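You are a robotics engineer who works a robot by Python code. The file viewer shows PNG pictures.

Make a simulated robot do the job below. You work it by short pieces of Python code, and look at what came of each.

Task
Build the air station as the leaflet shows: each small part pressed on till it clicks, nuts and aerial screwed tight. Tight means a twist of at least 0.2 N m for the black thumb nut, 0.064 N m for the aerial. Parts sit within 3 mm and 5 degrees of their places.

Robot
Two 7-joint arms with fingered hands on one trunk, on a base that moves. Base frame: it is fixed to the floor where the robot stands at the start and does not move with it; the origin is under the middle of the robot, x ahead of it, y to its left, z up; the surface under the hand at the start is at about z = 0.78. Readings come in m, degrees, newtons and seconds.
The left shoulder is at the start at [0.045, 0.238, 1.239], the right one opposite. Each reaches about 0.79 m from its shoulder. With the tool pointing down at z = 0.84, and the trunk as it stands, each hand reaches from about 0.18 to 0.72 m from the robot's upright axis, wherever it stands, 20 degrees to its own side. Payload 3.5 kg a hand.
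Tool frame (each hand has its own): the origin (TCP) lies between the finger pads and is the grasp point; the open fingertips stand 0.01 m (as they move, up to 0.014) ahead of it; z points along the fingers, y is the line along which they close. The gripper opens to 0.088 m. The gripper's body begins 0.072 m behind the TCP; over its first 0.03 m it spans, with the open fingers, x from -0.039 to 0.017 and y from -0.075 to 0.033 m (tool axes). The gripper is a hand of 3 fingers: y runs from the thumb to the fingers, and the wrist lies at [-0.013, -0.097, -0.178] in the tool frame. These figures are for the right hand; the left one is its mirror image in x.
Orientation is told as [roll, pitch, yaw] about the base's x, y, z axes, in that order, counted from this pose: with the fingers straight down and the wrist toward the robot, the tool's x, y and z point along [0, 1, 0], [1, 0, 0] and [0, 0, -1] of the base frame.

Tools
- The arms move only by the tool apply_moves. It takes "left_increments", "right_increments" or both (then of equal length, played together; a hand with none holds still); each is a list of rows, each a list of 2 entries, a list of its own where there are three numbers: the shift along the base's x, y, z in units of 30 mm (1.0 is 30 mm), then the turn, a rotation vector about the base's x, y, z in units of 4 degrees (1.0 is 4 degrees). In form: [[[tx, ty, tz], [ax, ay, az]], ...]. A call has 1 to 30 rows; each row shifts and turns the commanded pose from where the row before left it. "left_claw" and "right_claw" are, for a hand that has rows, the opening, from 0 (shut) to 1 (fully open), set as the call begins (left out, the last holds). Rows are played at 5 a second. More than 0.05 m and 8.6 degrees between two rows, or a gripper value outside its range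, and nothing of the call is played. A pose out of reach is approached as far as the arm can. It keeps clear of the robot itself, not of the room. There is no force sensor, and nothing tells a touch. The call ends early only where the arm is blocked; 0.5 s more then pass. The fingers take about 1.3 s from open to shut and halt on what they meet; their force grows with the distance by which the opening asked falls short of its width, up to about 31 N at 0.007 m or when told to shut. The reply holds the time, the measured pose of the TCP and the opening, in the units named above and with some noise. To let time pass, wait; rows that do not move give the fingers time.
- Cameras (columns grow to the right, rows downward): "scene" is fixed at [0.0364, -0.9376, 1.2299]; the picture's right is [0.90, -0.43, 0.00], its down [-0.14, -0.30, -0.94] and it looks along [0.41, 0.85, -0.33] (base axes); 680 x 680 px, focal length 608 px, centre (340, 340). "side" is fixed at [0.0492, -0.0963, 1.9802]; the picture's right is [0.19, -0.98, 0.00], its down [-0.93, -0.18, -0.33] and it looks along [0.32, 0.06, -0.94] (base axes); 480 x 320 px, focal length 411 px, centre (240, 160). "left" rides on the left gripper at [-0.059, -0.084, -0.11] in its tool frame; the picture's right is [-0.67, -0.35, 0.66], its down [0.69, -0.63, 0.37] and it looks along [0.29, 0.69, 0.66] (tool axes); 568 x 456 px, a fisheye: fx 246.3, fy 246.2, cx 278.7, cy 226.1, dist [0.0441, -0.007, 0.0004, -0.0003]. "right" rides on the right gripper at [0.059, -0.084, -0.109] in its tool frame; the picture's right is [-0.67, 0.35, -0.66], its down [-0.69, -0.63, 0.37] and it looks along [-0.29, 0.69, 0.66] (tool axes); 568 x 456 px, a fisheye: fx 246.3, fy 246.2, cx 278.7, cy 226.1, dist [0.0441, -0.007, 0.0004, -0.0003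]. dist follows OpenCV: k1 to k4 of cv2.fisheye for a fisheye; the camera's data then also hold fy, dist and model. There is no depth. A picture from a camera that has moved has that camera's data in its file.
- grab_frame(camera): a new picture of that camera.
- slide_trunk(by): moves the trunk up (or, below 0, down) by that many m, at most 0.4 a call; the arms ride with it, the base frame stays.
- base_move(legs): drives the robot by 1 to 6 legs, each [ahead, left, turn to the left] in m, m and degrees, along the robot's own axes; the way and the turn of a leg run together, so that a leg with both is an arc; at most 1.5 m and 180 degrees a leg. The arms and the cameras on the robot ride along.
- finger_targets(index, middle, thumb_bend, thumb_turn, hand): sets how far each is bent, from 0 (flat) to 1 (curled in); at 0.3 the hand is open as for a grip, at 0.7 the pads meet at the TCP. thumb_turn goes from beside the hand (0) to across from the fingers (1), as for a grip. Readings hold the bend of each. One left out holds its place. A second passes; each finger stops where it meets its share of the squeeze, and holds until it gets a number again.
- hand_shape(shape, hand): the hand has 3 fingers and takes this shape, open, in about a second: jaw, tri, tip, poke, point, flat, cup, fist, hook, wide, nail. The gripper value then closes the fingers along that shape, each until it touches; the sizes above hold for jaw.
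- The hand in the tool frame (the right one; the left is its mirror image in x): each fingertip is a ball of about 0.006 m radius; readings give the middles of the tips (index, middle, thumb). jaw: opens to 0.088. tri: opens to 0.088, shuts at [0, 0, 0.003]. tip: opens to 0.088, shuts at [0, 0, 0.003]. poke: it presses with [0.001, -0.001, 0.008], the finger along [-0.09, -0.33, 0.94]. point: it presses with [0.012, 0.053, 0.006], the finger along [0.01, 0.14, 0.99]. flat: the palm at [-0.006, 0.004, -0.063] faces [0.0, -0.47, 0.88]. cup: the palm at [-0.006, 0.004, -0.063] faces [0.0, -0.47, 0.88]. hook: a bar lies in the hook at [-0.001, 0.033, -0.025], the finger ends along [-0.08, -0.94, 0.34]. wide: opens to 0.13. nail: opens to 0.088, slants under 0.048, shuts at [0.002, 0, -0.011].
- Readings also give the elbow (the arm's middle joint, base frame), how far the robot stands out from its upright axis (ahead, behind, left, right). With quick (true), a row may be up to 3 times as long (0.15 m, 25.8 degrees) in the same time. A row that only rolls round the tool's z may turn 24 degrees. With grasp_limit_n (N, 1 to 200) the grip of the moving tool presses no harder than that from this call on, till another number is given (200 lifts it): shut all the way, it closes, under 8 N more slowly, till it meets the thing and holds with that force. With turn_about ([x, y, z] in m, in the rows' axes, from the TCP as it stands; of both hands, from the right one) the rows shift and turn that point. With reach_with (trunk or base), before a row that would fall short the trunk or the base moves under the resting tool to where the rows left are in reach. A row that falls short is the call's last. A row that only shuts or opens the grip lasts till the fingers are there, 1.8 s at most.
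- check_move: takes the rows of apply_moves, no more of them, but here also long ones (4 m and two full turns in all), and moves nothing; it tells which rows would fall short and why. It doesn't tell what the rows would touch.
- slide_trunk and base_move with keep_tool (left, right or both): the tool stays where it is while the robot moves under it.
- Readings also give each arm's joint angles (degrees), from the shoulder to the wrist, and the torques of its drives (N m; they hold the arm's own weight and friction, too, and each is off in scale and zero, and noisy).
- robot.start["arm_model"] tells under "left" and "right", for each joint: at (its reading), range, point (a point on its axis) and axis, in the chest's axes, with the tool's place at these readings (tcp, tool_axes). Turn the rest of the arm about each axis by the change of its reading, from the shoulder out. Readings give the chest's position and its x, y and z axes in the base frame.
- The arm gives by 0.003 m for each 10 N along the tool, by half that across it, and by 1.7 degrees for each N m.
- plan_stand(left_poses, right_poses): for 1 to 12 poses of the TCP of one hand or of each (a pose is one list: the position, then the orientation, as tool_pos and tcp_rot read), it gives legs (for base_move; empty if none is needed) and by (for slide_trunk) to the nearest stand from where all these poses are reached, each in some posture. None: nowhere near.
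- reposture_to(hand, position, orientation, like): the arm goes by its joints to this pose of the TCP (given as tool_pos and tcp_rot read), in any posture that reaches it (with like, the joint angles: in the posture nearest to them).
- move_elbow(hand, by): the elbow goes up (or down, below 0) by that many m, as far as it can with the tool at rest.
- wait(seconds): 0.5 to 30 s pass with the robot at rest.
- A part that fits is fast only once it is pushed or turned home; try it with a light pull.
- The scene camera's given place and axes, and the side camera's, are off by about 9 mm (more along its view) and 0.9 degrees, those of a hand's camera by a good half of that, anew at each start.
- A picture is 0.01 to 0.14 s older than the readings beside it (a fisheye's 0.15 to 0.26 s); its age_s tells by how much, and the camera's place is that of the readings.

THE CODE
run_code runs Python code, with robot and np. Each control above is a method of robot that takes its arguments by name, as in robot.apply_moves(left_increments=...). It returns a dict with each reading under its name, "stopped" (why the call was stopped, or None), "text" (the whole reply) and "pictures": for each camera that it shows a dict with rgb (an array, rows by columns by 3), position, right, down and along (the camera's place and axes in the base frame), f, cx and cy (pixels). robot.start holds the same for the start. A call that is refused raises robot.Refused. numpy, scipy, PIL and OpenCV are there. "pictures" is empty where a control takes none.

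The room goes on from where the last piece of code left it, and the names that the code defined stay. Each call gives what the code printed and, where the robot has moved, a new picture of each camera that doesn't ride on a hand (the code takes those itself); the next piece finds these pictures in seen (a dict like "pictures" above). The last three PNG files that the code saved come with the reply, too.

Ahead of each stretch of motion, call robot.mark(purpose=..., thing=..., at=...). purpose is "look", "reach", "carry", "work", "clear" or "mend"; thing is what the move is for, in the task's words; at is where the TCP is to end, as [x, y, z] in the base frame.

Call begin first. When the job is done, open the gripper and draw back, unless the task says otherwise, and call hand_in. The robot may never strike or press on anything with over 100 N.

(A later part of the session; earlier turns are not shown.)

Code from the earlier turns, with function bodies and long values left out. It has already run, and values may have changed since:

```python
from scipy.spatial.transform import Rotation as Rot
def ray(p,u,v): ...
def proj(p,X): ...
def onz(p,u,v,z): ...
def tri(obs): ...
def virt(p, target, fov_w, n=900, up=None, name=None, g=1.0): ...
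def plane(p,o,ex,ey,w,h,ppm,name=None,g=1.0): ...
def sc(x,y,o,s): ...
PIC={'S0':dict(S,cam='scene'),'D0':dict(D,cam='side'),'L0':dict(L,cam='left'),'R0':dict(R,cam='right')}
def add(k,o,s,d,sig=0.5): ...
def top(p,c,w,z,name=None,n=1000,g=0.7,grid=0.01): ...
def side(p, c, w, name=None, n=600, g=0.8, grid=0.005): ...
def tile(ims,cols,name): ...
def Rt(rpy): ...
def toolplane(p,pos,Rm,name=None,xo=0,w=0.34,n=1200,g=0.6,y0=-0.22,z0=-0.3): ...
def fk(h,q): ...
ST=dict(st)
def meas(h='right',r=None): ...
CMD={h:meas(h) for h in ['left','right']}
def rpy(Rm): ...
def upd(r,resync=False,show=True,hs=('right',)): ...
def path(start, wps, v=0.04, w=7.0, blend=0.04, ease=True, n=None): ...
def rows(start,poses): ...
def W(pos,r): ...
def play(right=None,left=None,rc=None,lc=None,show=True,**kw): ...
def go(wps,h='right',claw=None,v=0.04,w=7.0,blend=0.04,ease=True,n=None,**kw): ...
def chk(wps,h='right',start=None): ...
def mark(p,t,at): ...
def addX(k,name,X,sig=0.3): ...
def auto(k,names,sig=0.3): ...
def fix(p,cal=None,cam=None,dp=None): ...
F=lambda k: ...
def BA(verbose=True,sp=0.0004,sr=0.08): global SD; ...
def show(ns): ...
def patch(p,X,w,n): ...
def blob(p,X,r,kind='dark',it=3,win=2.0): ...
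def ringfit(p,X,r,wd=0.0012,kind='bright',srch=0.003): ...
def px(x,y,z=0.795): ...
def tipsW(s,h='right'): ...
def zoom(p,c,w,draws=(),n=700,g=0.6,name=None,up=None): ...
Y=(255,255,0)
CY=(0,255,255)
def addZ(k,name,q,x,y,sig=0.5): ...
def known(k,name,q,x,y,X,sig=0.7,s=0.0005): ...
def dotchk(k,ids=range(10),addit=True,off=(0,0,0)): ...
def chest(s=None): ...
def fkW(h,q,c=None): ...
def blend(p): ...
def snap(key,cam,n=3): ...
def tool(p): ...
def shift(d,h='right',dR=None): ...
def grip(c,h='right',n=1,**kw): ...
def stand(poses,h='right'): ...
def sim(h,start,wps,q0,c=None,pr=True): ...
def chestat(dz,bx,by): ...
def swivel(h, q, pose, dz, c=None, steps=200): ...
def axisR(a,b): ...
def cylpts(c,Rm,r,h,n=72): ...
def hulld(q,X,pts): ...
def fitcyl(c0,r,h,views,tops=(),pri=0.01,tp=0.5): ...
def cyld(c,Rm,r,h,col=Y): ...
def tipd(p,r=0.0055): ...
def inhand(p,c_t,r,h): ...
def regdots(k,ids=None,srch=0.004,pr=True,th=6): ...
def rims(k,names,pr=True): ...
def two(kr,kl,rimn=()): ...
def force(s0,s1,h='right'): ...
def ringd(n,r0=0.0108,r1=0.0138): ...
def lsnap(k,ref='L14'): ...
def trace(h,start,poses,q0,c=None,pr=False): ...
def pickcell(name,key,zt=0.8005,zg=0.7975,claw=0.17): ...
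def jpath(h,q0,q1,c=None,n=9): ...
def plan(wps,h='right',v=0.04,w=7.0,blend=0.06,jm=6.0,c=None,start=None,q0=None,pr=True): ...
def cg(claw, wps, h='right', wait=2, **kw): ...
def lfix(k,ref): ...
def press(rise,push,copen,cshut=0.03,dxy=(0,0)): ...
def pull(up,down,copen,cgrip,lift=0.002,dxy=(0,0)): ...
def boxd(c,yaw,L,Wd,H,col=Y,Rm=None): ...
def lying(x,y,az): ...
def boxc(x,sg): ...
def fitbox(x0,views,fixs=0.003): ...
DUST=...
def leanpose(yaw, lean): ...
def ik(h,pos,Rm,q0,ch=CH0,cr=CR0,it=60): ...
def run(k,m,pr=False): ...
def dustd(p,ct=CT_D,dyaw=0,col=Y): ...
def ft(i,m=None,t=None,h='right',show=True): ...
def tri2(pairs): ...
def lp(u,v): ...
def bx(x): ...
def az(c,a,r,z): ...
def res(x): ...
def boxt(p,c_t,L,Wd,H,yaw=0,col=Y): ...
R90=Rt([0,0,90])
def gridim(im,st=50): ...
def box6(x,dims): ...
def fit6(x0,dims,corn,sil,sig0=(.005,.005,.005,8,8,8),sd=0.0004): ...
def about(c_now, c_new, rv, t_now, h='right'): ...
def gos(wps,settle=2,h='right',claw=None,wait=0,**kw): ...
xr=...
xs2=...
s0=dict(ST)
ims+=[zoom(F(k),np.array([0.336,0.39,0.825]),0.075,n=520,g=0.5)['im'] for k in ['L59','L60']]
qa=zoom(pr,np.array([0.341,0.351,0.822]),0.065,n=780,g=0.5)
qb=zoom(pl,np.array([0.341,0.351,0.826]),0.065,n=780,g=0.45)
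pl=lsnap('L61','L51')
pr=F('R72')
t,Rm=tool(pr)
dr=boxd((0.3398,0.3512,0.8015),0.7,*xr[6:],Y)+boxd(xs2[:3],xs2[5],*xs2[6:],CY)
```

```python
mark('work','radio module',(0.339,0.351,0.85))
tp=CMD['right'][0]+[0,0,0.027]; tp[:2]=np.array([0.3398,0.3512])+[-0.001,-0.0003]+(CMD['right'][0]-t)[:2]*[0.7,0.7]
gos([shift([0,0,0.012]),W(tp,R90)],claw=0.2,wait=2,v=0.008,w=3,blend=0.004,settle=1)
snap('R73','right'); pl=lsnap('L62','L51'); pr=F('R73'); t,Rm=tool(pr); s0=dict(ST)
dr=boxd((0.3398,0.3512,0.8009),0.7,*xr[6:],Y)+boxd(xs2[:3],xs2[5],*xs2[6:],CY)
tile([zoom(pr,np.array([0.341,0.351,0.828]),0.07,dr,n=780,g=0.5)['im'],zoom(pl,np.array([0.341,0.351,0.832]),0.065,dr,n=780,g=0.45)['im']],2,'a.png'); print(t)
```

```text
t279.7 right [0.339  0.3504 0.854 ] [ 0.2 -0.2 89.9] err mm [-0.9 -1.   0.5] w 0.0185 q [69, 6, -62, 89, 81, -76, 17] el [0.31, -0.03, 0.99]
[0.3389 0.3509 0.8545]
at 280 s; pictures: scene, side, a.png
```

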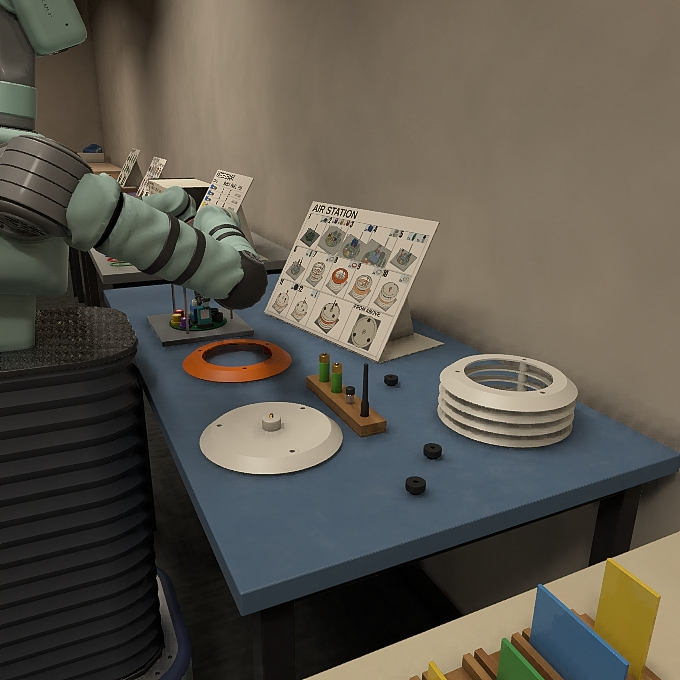

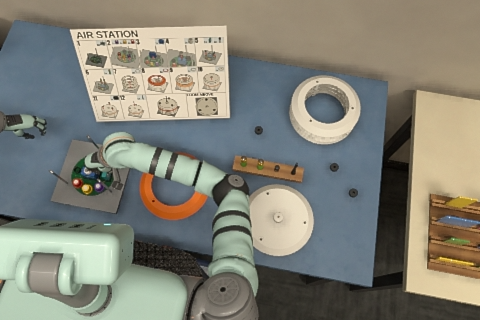

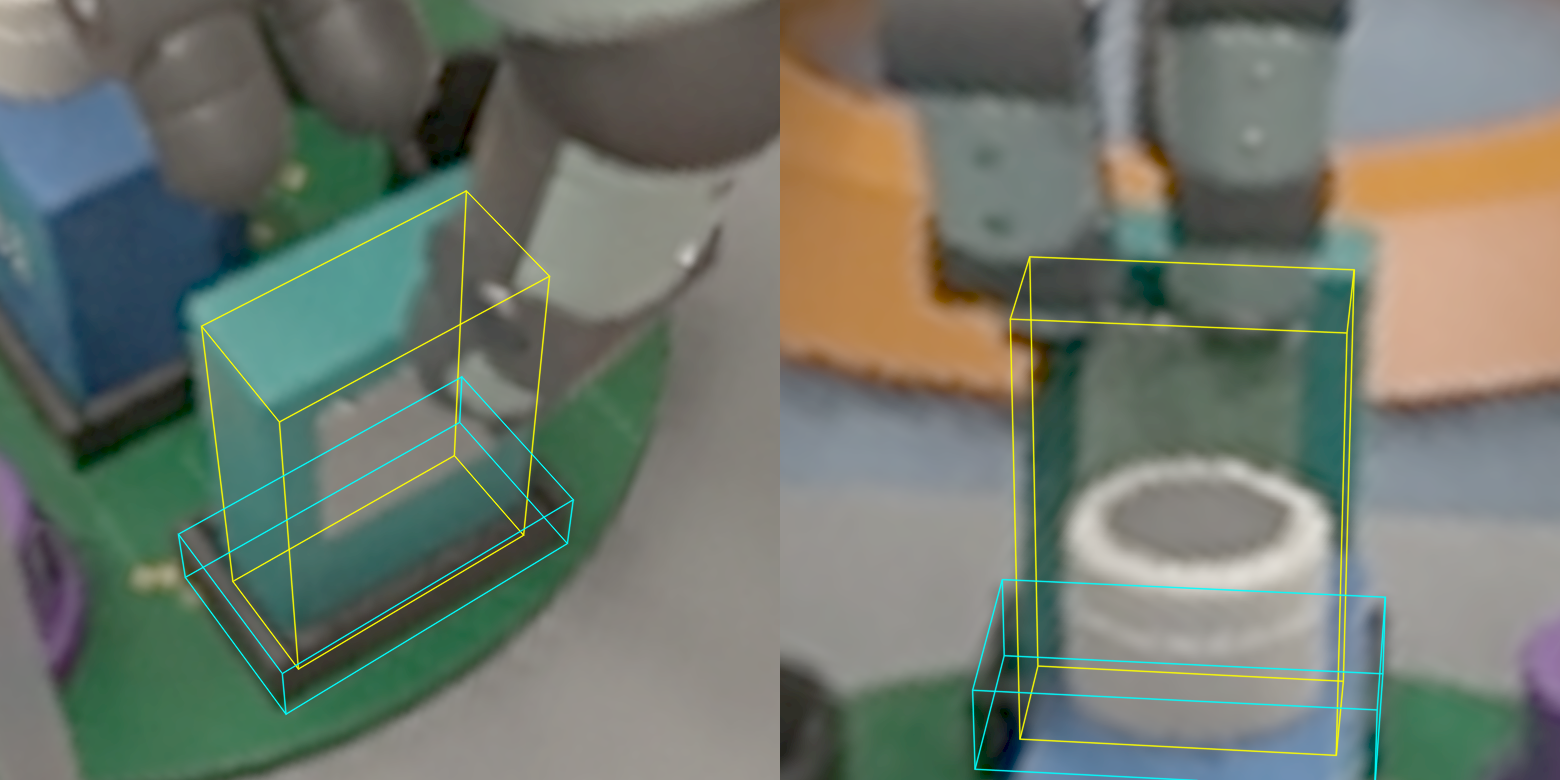

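```python
go([shift([-0.0003,0.0005,0.0025])],v=0.003,ease=False,show=False)
gos([shift([0.0006,0,-0.015])],claw=0.02,wait=2,v=0.003,ease=False,settle=1); print(force(s0,ST).round(1),ST['right_bend'])
snap('R74','right'); pl=lsnap('L63','L51'); pr=F('R74'); t,Rm=tool(pr)
dr=boxd((0.3398,0.3512,0.7997),0.7,*xr[6:],Y)+boxd(xs2[:3],xs2[5],*xs2[6:],CY)
tile([zoom(pr,np.array([0.341,0.351,0.828]),0.07,dr,n=780,g=0.5)['im'],zoom(pl,np.array([0.341,0.351,0.832]),0.065,dr,n=780,g=0.45)['im']],2,'a.png'); print(t)
```

```text
t283.1 right [0.3381 0.3505 0.8516] [ 0.2  0.2 89.8] err mm [-2.1 -1.4 10.6] w 0.0035 q [69, 6, -63, 88, 81, -76, 17] el [0.3, -0.03, 0.99]
[ 0.1 -4.9 19.9] [0.69, 0.69, 0.67, 1.0]
[0.338  0.3507 0.852 ]
at 283 s; pictures: scene, side, a.png
```

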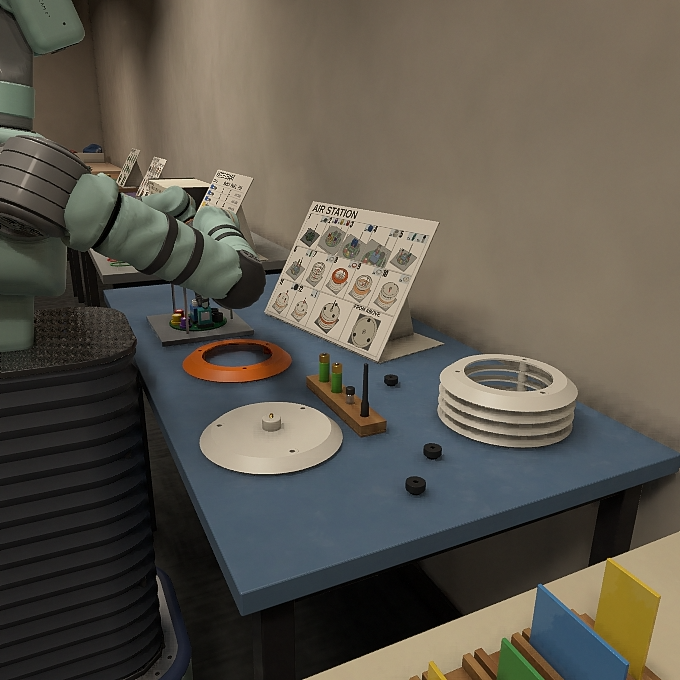

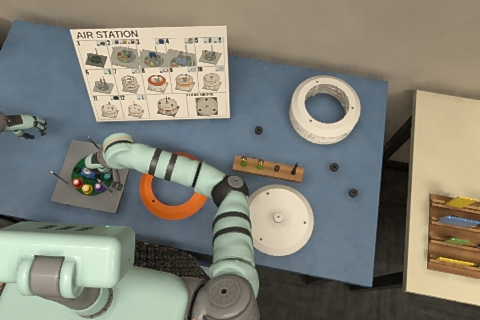

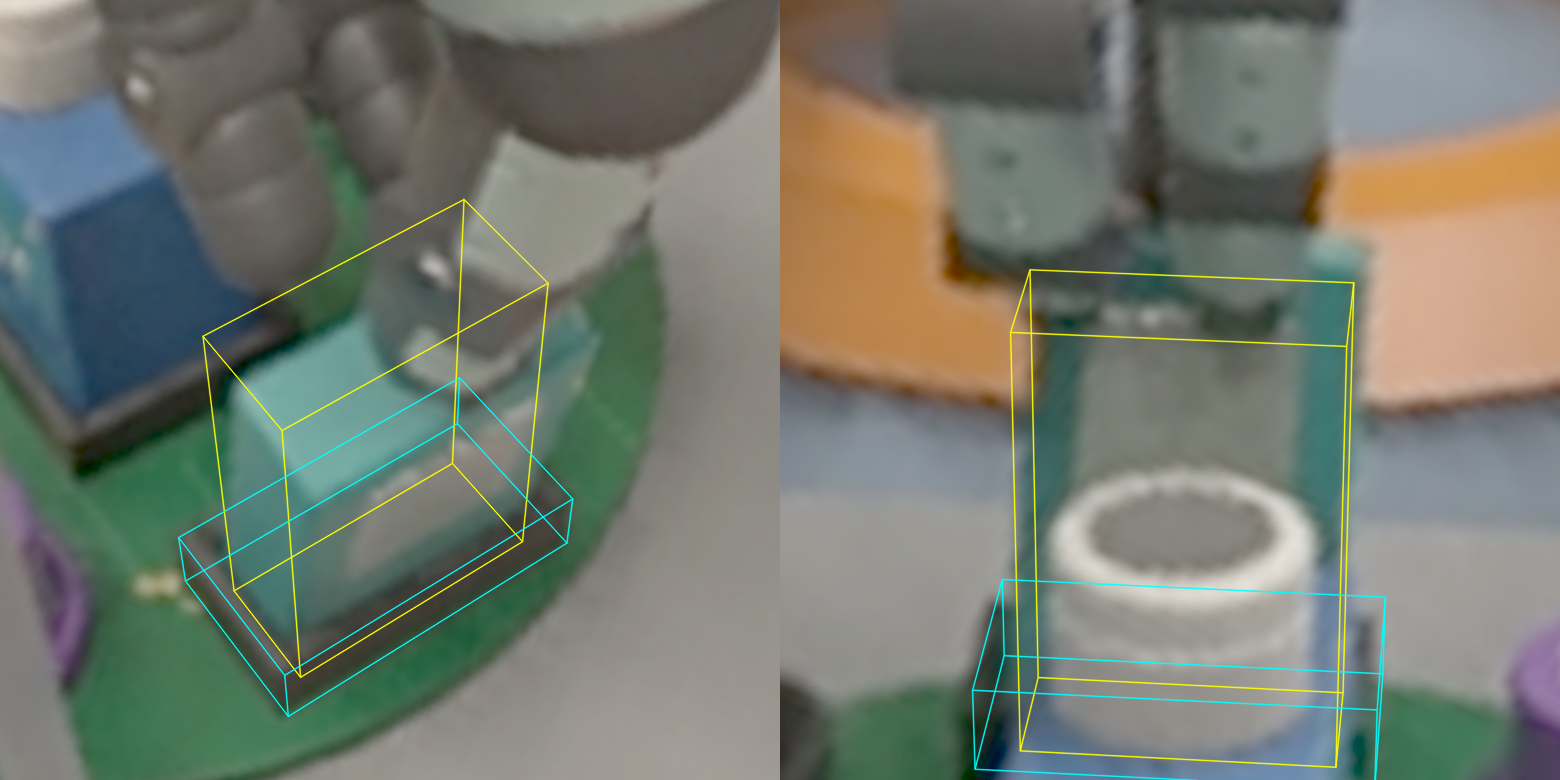

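```python
mark('mend','radio module',CMD['right'][0]+[0,0,0.016])
gos([shift([0,0,0.017])],v=0.01,ease=False,settle=3); print(force(s0,ST).round(1),ST['right_bend'])
snap('R75','right'); pl=lsnap('L64','L51'); pr=F('R75'); t,Rm=tool(pr)
qa=zoom(pr,np.array([0.341,0.351,0.826]),0.07,n=780,g=0.5); qb=zoom(pl,np.array([0.341,0.351,0.828]),0.065,n=780,g=0.45)
tile([qa['im'],qb['im']],2,'a.png'); print(t)
ps=snap('S75','scene',5); zoom(ps,np.array([0.341,0.351,0.822]),0.12,n=600,name='b.png');
```

```text
t284.3 right [0.3385 0.3517 0.8588] [ 0.2  0.1 90. ] err mm [-1.7 -0.2  0.8] w 0.0004 q [69, 6, -62, 89, 82, -77, 18] el [0.3, -0.03, 0.99]
[-0.3 -1.9  1.7] [0.69, 0.69, 0.7, 1.0]
[0.3388 0.3509 0.8589]
at 284 s; pictures: scene, side, a.png, b.png
```

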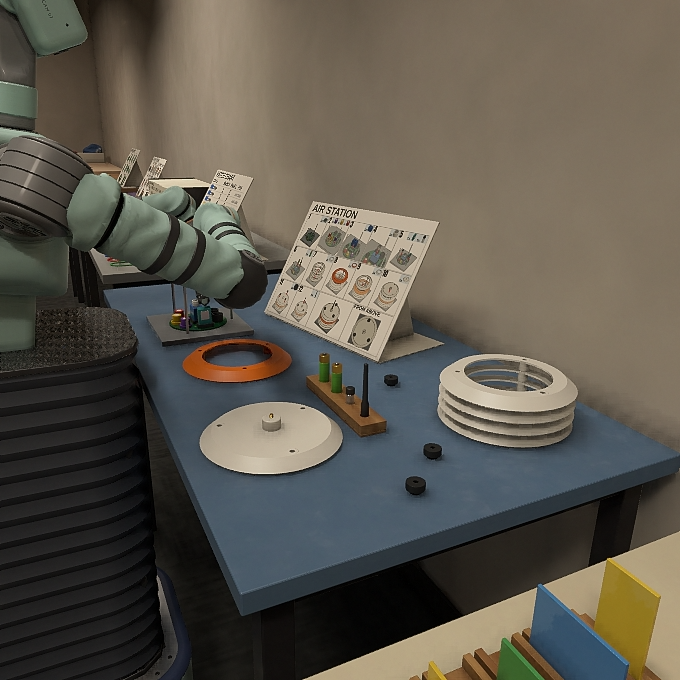

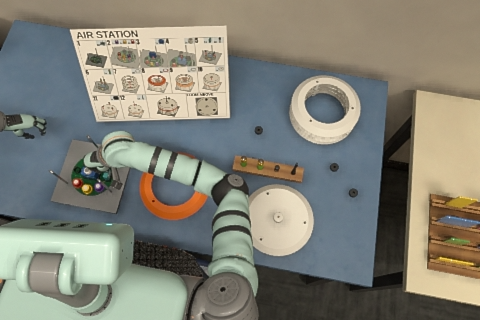

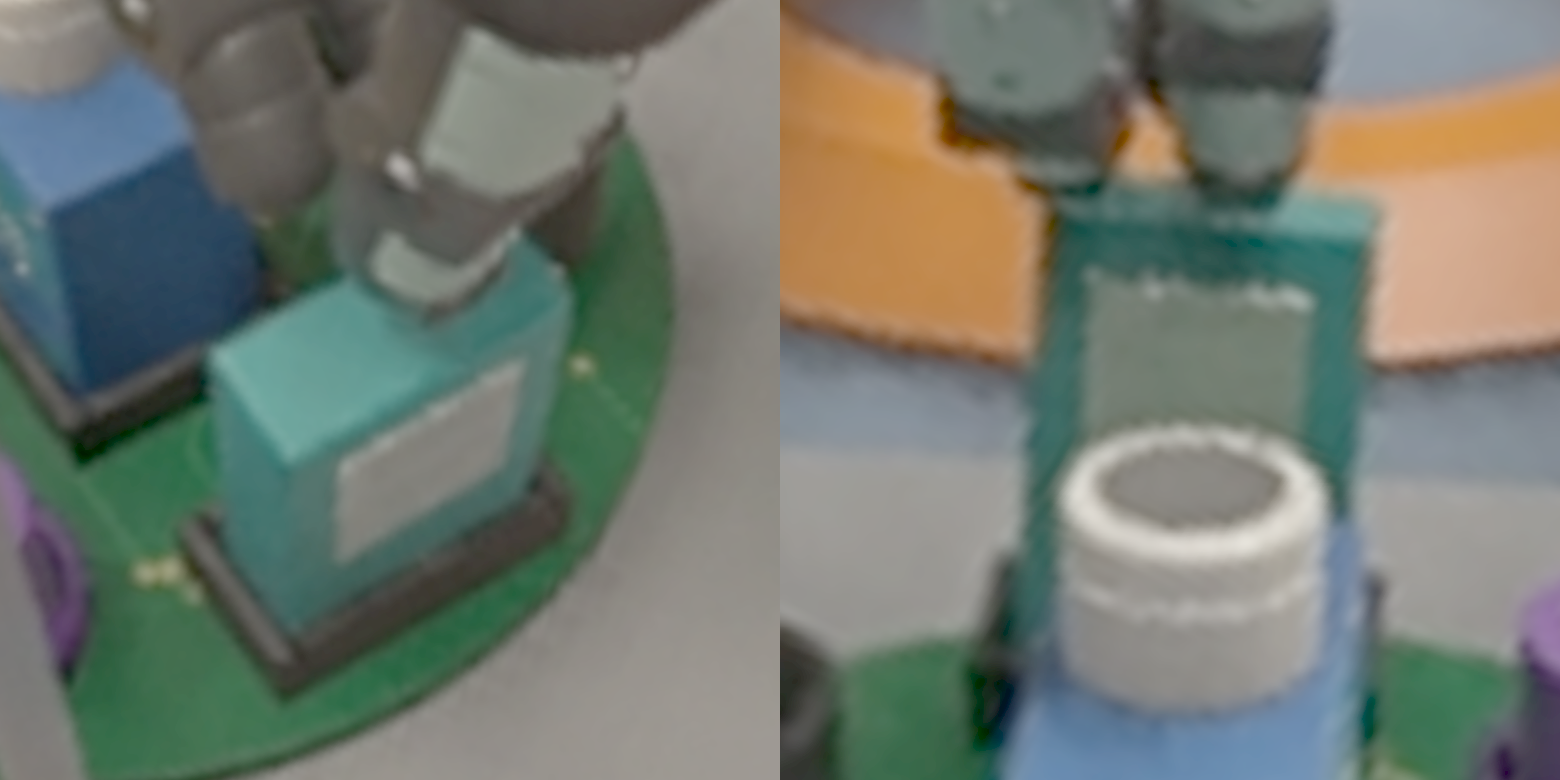

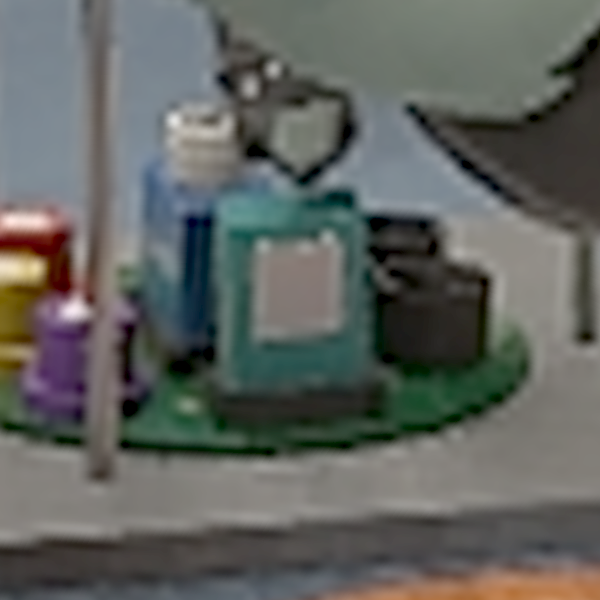

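```python
xr=fit6([0.340,0.351,0.805,10,-3,0],(0.0274,0.0121,0.0402),[(qa,[(210,350),(290,470),(573,290),(523,228)])],
  [(qa,[(214,430),(224,520),(300,312),(556,390),(535,480),(288,560)][:5]),(qb,[(603,215),(590,330),(577,480),(268,250),(250,400),(238,560),(370,186),(560,197)])],sig0=(.005,.005,.005,15,8,8),sd=0.0002)
xs2=fit6([0.3402,0.3511,0.800,0,0,1],xs2[6:],[(qa,[(178,527),(286,660),(288,702),(573,487),(569,530)])],[(qa,[(230,630),(430,617),(520,560),(555,467)]),(qb,[(205,610),(190,690),(604,600),(603,670)])],sig0=(.005,.005,.0001,.1,.1,3),sd=0.0002)
dr=boxd(xr[:3],0,*xr[6:],Y,Rot.from_rotvec(np.radians(xr[3:6])).as_matrix())+boxd(xs2[:3],xs2[5],*xs2[6:],CY)
tile([zoom(pr,np.array([0.341,0.351,0.826]),0.07,dr,n=780,g=0.5)['im'],zoom(pl,np.array([0.341,0.351,0.828]),0.065,dr,n=780,g=0.45)['im']],2,'a.png'); print(box6(xr,xr[6:]).round(4))
```

```text
[ 0.3399  0.3515  0.8027  8.7729 -2.7051 -1.7045  0.0274  0.0117  0.0402] [ 0.8  1.2 -0.3 -0.   0.6  4.8 -5.2 -3.8  1.8  0.7 -0.2 -0.1  0.7 -0.1 -1.1 -1.  -3.5 -0.3  0.8 -1.7  0.9 -0.   0.1 -0.5 -0.1  0.  -0.2 -0.1 -1.8
 -0. ]
[ 0.3397  0.3512  0.8    -0.0019  0.0043  0.9412  0.0341  0.0187  0.0078] [-0.1 -0.7 -0.5  0.9 -0.2  0.4  0.5 -0.1  0.1 -0.1  0.6  0.4  0.  -0.7 -0.7  1.4 -0.5  0.4 -0.1  0.  -0.3 -0.   0.  -0.  -0.1 -0.1 -0.4]
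[[0.3261 0.3462 0.8012]
 [0.3241 0.3401 0.8409]
 [0.3264 0.3578 0.803 ]
 [0.3244 0.3517 0.8427]
 [0.3534 0.3453 0.8024]
 [0.3514 0.3392 0.8421]
 [0.3537 0.3569 0.8042]
 [0.3517 0.3508 0.8439]]
at 284 s; pictures: a.png
```

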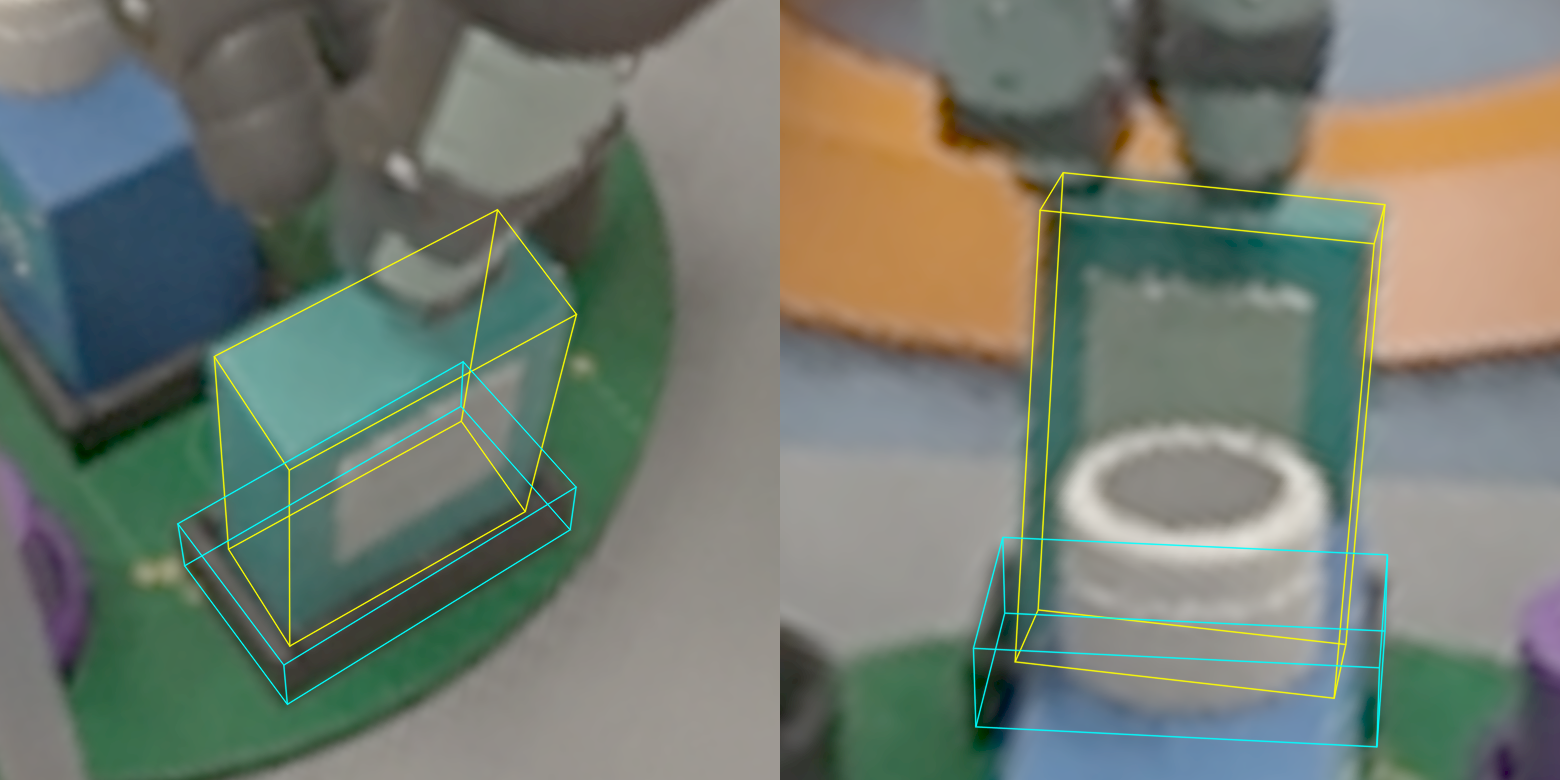

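```python
mark('mend','radio module',(0.3388,0.3512,0.836)); s0=dict(ST)
cg(0.28,[shift([0,-0.003,-0.003]),shift([0,-0.0022,-0.023])],wait=1,v=0.006,blend=0.002,ease=False,show=False)
gos([shift([0,0.0025,0])],claw=0.117,v=0.001,ease=False,settle=3); print(force(s0,ST).round(1),ST['right_bend'])
snap('R76','right'); pl=lsnap('L65','L51'); pr=F('R76'); t,Rm=tool(pr)
dr=boxd((0.3398,0.3512,0.7992),0.7,0.0274,0.012,0.0402,Y)+boxd(xs2[:3],xs2[5],*xs2[6:],CY)
qa=zoom(pr,np.array([0.341,0.351,0.822]),0.065,dr,n=780,g=0.5); qb=zoom(pl,np.array([0.341,0.351,0.826]),0.065,dr,n=780,g=0.45)
tile([qa['im'],qb['im']],2,'a.png'); print(t)
```

```text
t288.4 right [0.3399 0.3531 0.8362] [ 0.2  0.1 90. ] err mm [-0.3  0.9  1.2] w 0.0123 q [67, 5, -63, 87, 79, -74, 15] el [0.3, -0.03, 0.98]
[ 2.6  3.2 -1.3] [0.66, 0.65, 0.66, 1.0]
[0.3394 0.3523 0.8361]
at 288 s; pictures: scene, side, a.png
```

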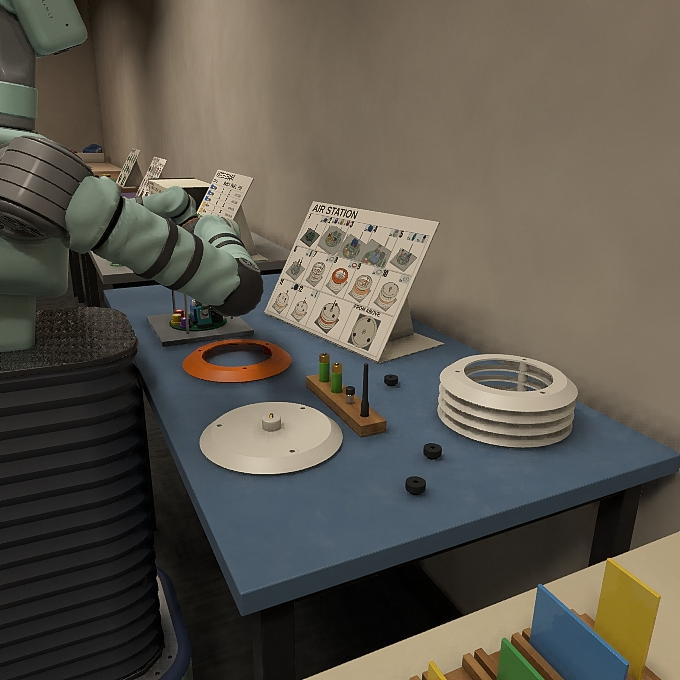

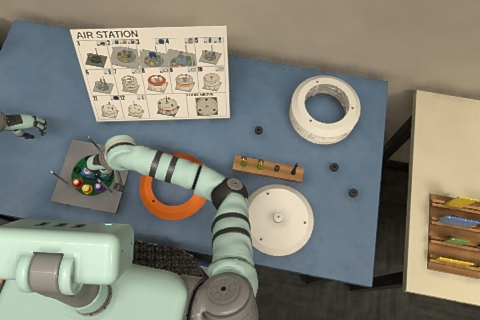

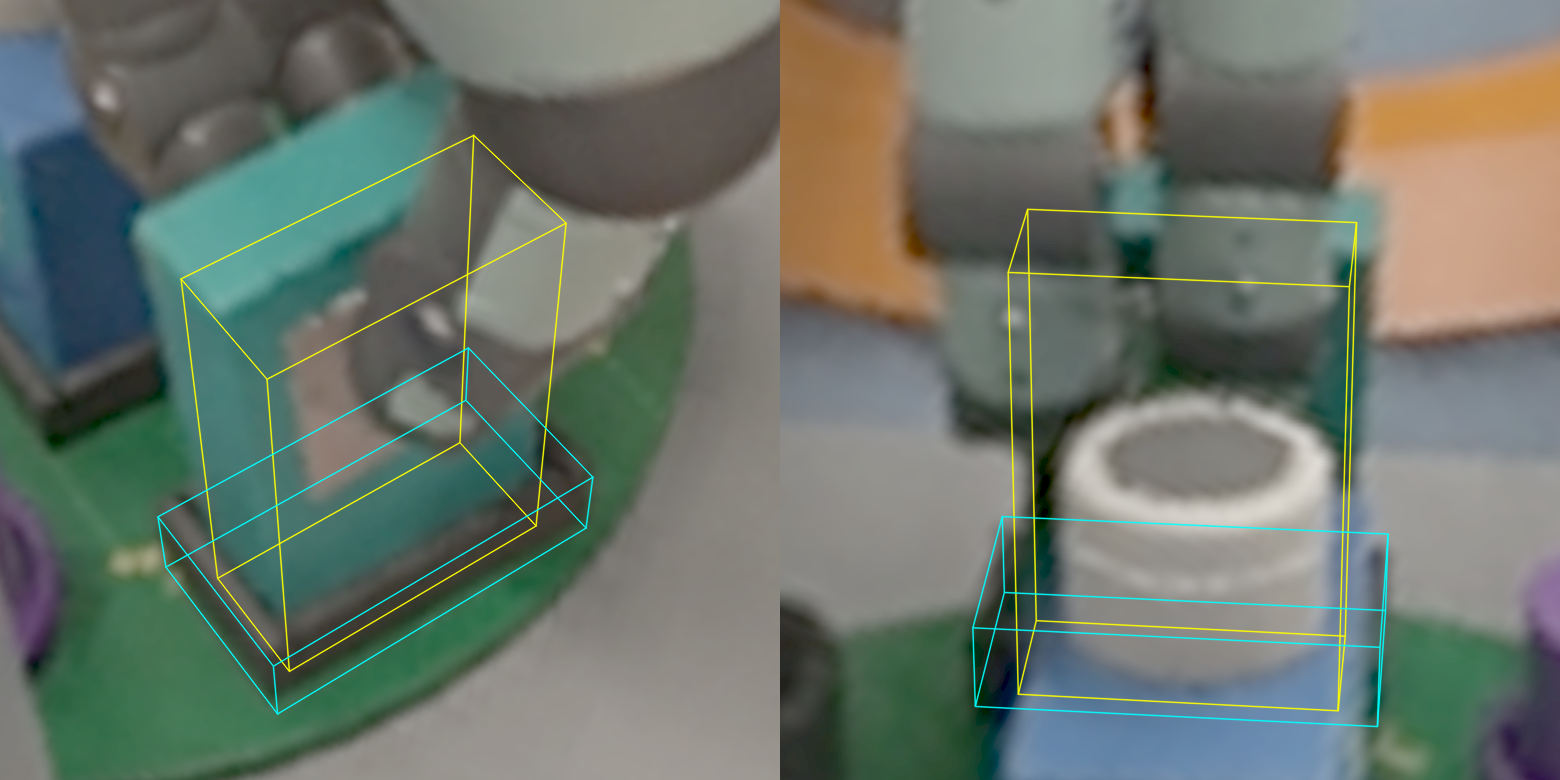

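```python
upd(robot.wait(seconds=0.5)); 
snap('R76','right'); pl=lsnap('L65','L51'); pr=F('R76'); t,Rm=tool(pr)
qa=zoom(pr,np.array([0.341,0.351,0.822]),0.065,n=780,g=0.5); qb=zoom(pl,np.array([0.341,0.351,0.826]),0.065,n=780,g=0.45)
tile([qa['im'],qb['im']],2,'a.png'); print(t)
ps=snap('S76','scene',5); zoom(ps,np.array([0.341,0.351,0.822]),0.12,n=600,name='b.png');
```

```text
t288.9 right [0.3397 0.353  0.8363] [ 0.2  0.1 90. ] err mm [-0.5  0.8  1.3] w 0.011 q [67, 5, -63, 87, 79, -74, 15] el [0.3, -0.03, 0.98]
[0.3392 0.3523 0.8362]
at 289 s; pictures: scene, side, a.png, b.png
```

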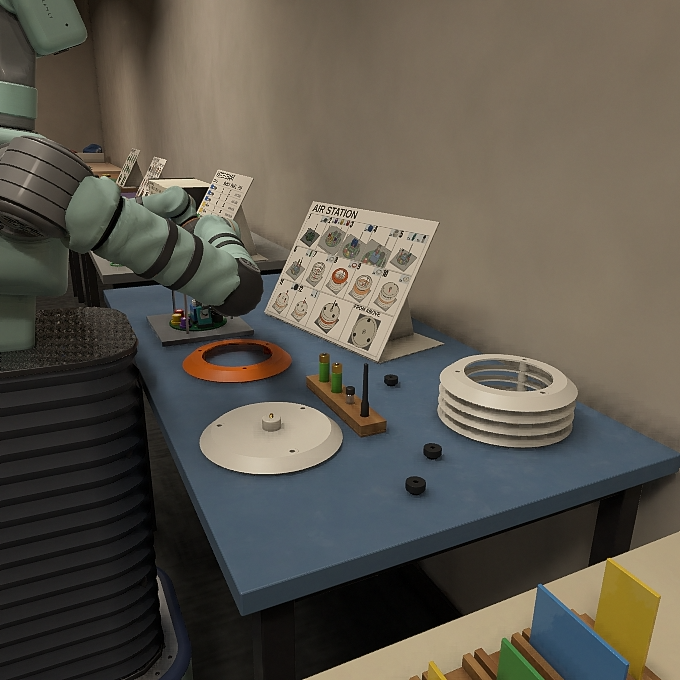

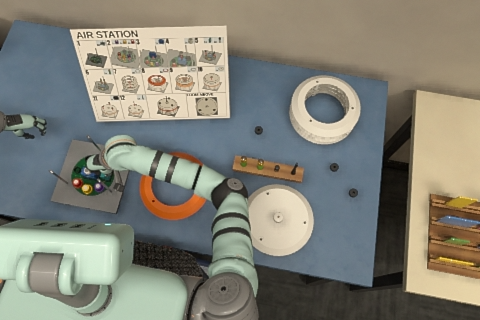

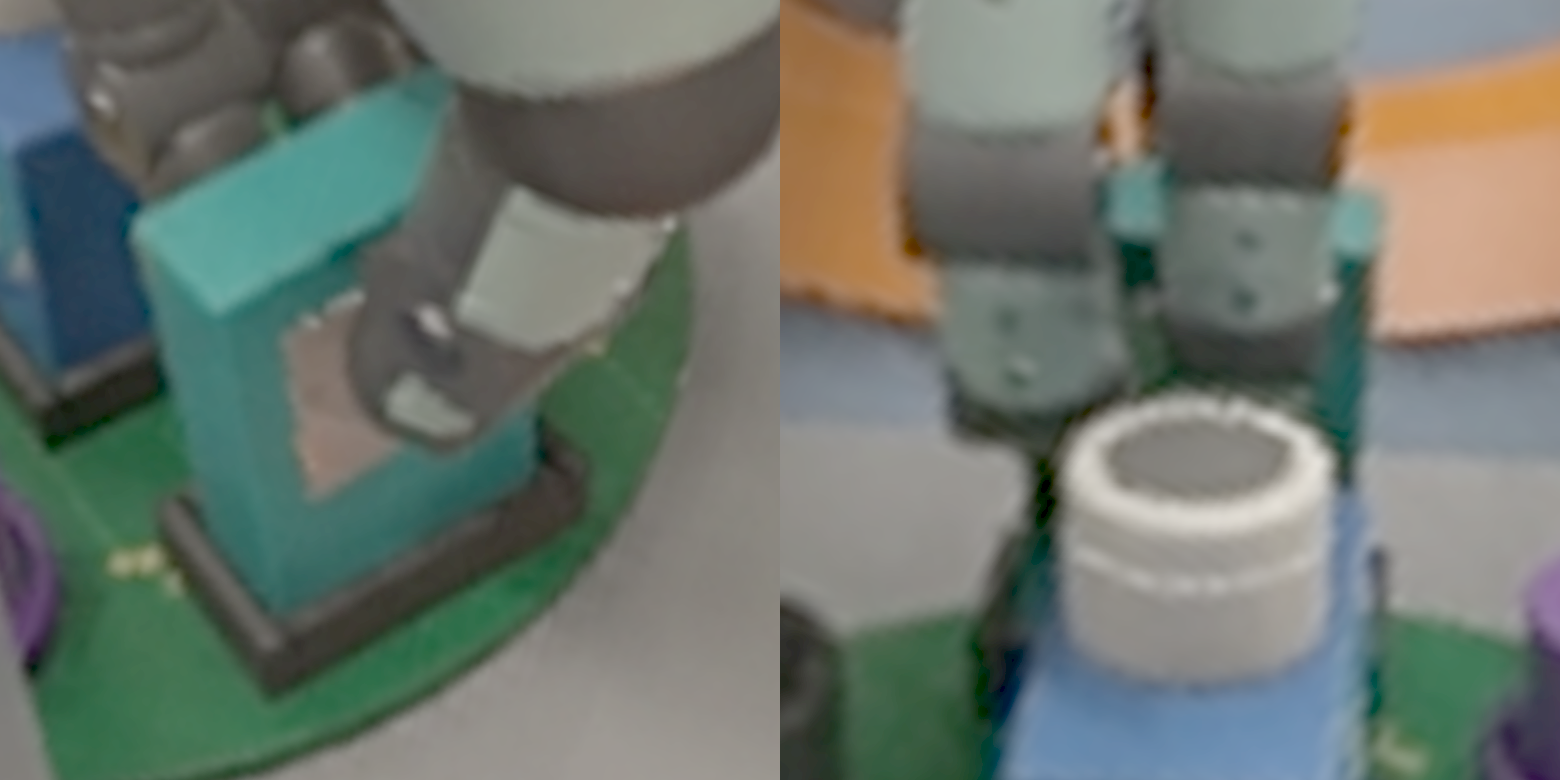

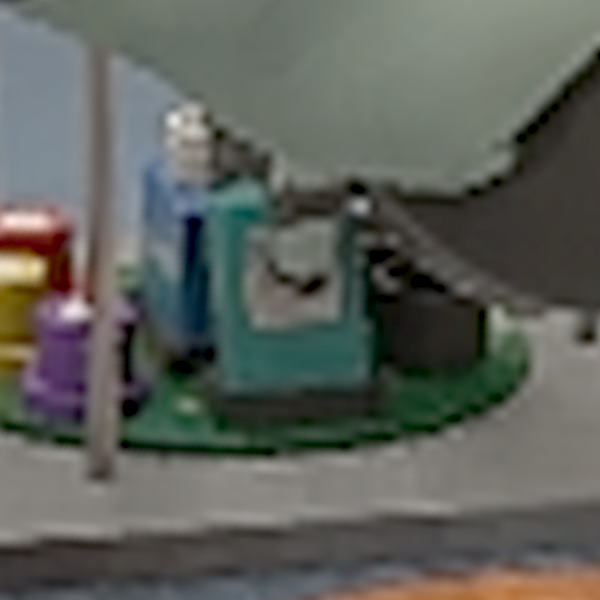

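```python
xr=fit6([0.340,0.351,0.805,-4,-3,0],(0.0274,0.0121,0.0402),[(qa,[(128,220),(218,318)])],
  [(qa,[(157,340),(196,480),(290,133),(420,68),(538,430),(536,465)]),(qb,[(603,220),(595,330),(585,460),(252,470),(250,510),(355,162),(580,187)])],sig0=(.001,.001,.005,15,8,8),sd=0.0002)
xs2=fit6([0.3402,0.3511,0.800,0,0,1],xs2[6:],[(qa,[(156,507),(272,648),(274,698),(589,462),(584,516)])],[(qa,[(213,622),(430,607),(530,550),(568,440)]),(qb,[(205,590),(190,670),(606,570),(605,640)])],sig0=(.005,.005,.0001,.1,.1,3),sd=0.0002)
dr=boxd(xr[:3],0,*xr[6:],Y,Rot.from_rotvec(np.radians(xr[3:6])).as_matrix())+boxd(xs2[:3],xs2[5],*xs2[6:],CY)
tile([zoom(pr,np.array([0.341,0.351,0.822]),0.065,dr,n=780,g=0.5)['im'],zoom(pl,np.array([0.341,0.351,0.826]),0.065,dr,n=780,g=0.45)['im']],2,'a.png'); print(box6(xr,xr[6:]).round(4))
# the empty sockets from close by, for the shape of their walls
ks=[k for k in PIC if k[0]=='R' and PIC[k].get('cam')=='right' and np.linalg.norm(F(k)['position']-[0.341,0.351,0.805])<0.19]
print(ks)
tile([zoom(F(k),np.array([0.341,0.351,0.804]),0.05,n=500,g=0.4)['im'] for k in ['R44','R55','R63']],3,'b.png')
```

```text
[ 0.3395  0.3507  0.8048 -6.3082 -3.0603  2.5821  0.0272  0.0121  0.0402] [-1.   1.7 -1.3 -0.8 -0.8 -0.7  0.9  1.   1.2 -0.4  0.5  0.4  1.  -1.5 -1.2  0.6 -2.4 -0.5 -0.3 -0.  -0.2 -0.   0.3 -0.9  0.2 -0. ]
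[ 0.3399  0.3523  0.8    -0.0105  0.0053  1.0904  0.0341  0.0186  0.008 ] [-0.6 -0.1 -0.8  1.2 -0.3  1.  -0.5  0.7 -0.8  0.3 -0.7 -0.3  0.7  1.5 -1.9 -0.2  0.8  1.5 -0.1  0.2  0.5 -0.1  0.1  0.   0.1 -0.2  0.6]
[[0.3262 0.344  0.8048]
 [0.324  0.3484 0.8447]
 [0.3257 0.356  0.8035]
 [0.3235 0.3604 0.8434]
 [0.3534 0.3453 0.8062]
 [0.3511 0.3497 0.8461]
 [0.3529 0.3573 0.8049]
 [0.3506 0.3617 0.8448]]
['R63', 'R64', 'R65', 'R66', 'R67', 'R68', 'R69', 'R70', 'R71', 'R72', 'R74', 'R76']
at 289 s; pictures: a.png, b.png
```

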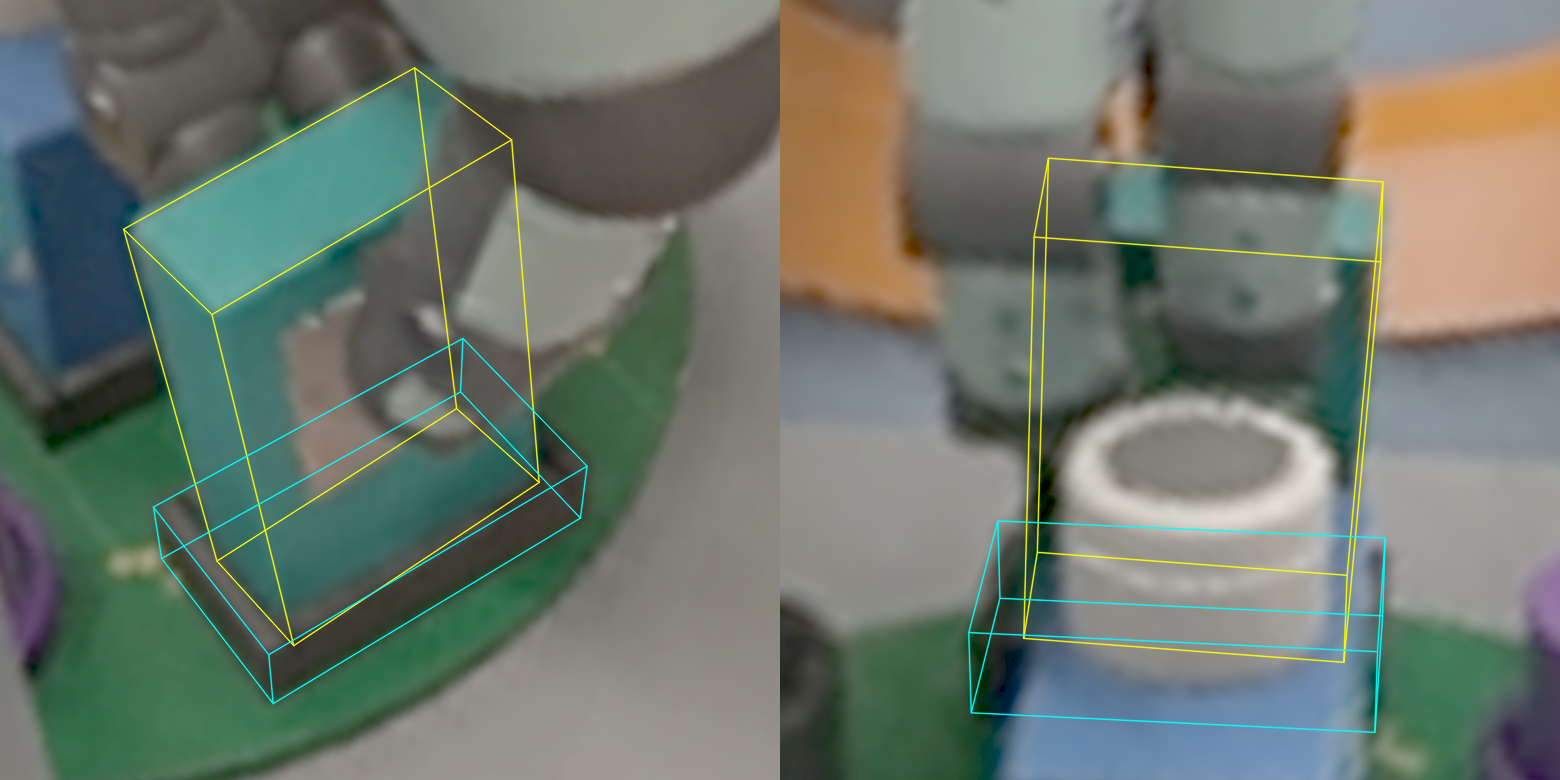

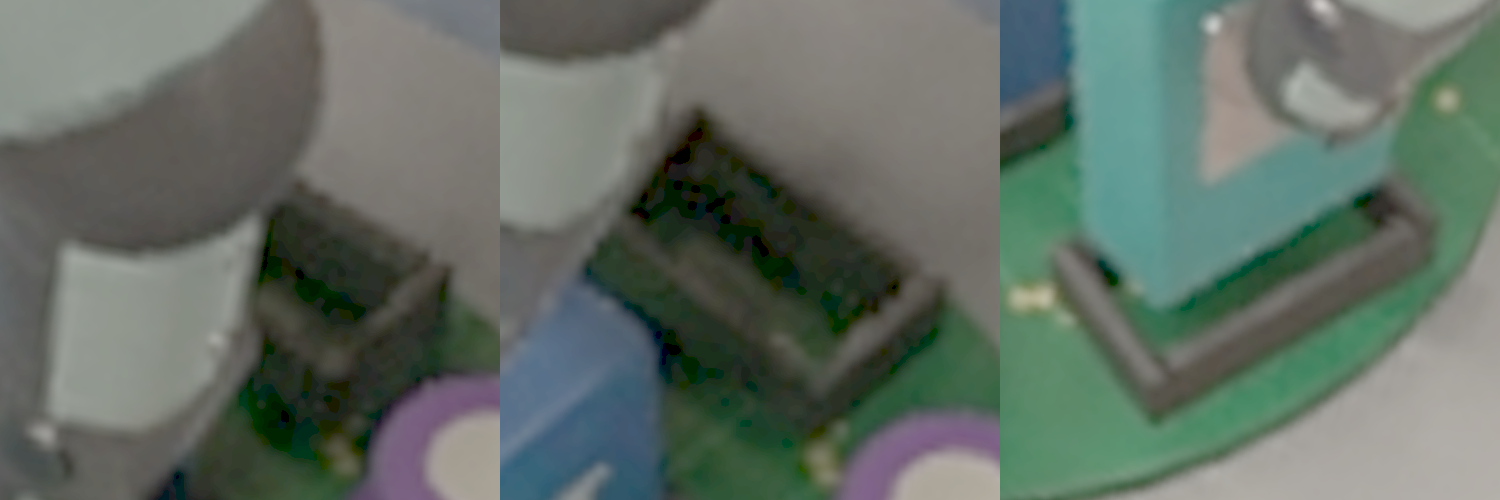

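```python
mark('work','radio module',CMD['right'][0]-[0,0,0.008])
gos([about((0.338,0.3538,0.833),(0.3399,0.3519,0.833),(4.5,3.0,-1.0),t)],claw=0.04,wait=1,v=0.002,w=2.5,settle=2); s0=dict(ST); print(ST['right_bend'])
snap('R77','right'); pl=lsnap('L66','L51'); pr=F('R77'); t,Rm=tool(pr)
dr=boxd((0.3398,0.3515,0.8048),0.7,0.0274,0.012,0.0402,Y)+boxd(xs2[:3]-[0,0.0008,0],xs2[5],*xs2[6:],CY)
qa=zoom(pr,np.array([0.341,0.351,0.822]),0.065,dr,n=780,g=0.5); qb=zoom(pl,np.array([0.341,0.351,0.826]),0.065,dr,n=780,g=0.45)
tile([qa['im'],qb['im']],2,'a.png'); print(t)
```

```text
t290.6 right [0.342  0.3499 0.835 ] [ 3.2 -4.4 89. ] err mm [-0.2 -0.1  0.2] w 0.009 q [64, 7, -61, 87, 81, -70, 11] el [0.29, -0.04, 0.97]
[0.67, 0.65, 0.67, 1.0]
[0.3405 0.3501 0.8355]
at 291 s; pictures: scene, side, a.png
```

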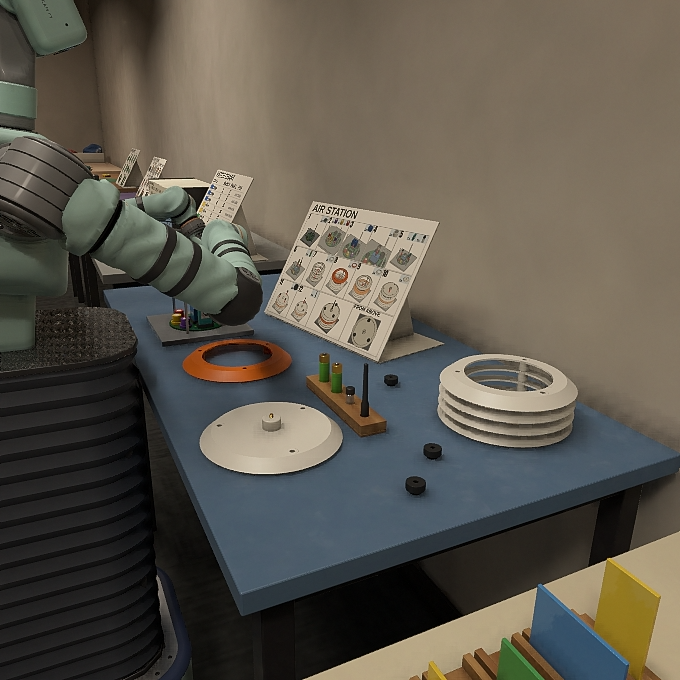

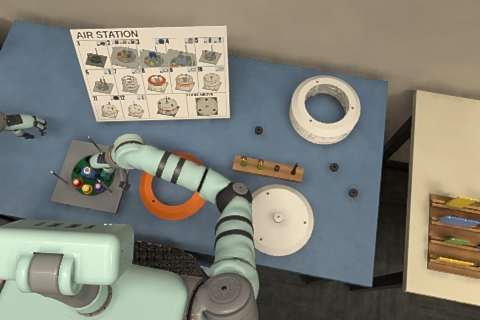

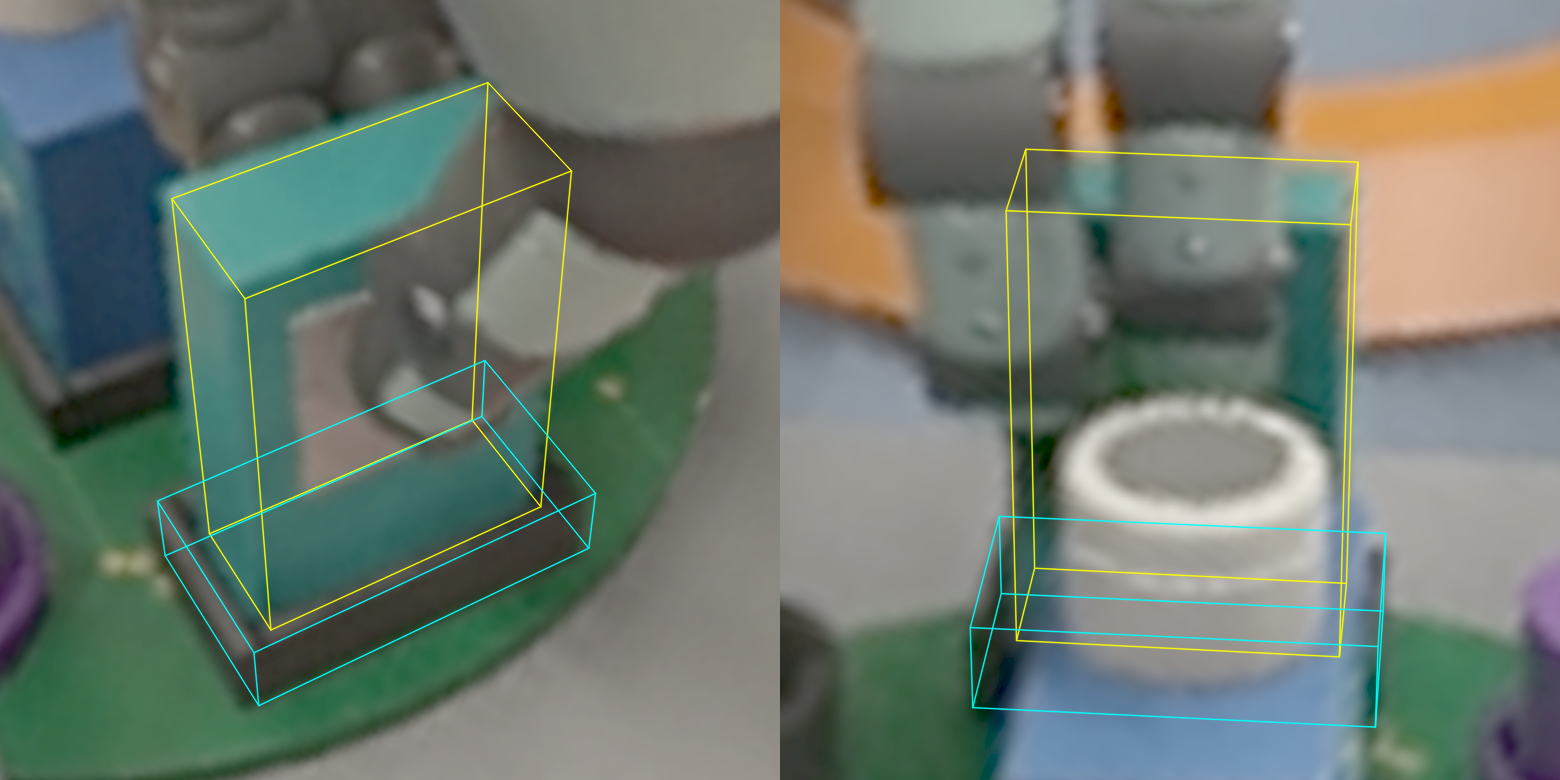

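```python
gos([shift([0,-0.0006,-0.009])],v=0.003,ease=False,settle=2); print(force(s0,ST).round(1),ST['right_bend'])
snap('R78','right'); pl=lsnap('L67','L51'); pr=F('R78'); t,Rm=tool(pr)
dr=boxd((0.3398,0.3515,0.7992),0.7,0.0274,0.012,0.0402,Y)+boxd(xs2[:3]-[0,0.0008,0],xs2[5],*xs2[6:],CY)
qa=zoom(pr,np.array([0.341,0.351,0.822]),0.065,dr,n=780,g=0.5); qb=zoom(pl,np.array([0.341,0.351,0.826]),0.065,dr,n=780,g=0.45)
tile([qa['im'],qb['im']],2,'a.png'); print(t)
```

```text
t292.0 right [0.3421 0.349  0.8294] [ 3.2 -4.5 89. ] err mm [-0.1 -0.4  3.6] w 0.0094 q [64, 7, -61, 87, 80, -70, 10] el [0.29, -0.04, 0.97]
[2.5 3.2 3.7] [0.67, 0.65, 0.67, 1.0]
[0.3418 0.3488 0.8299]
at 292 s; pictures: scene, side, a.png
```

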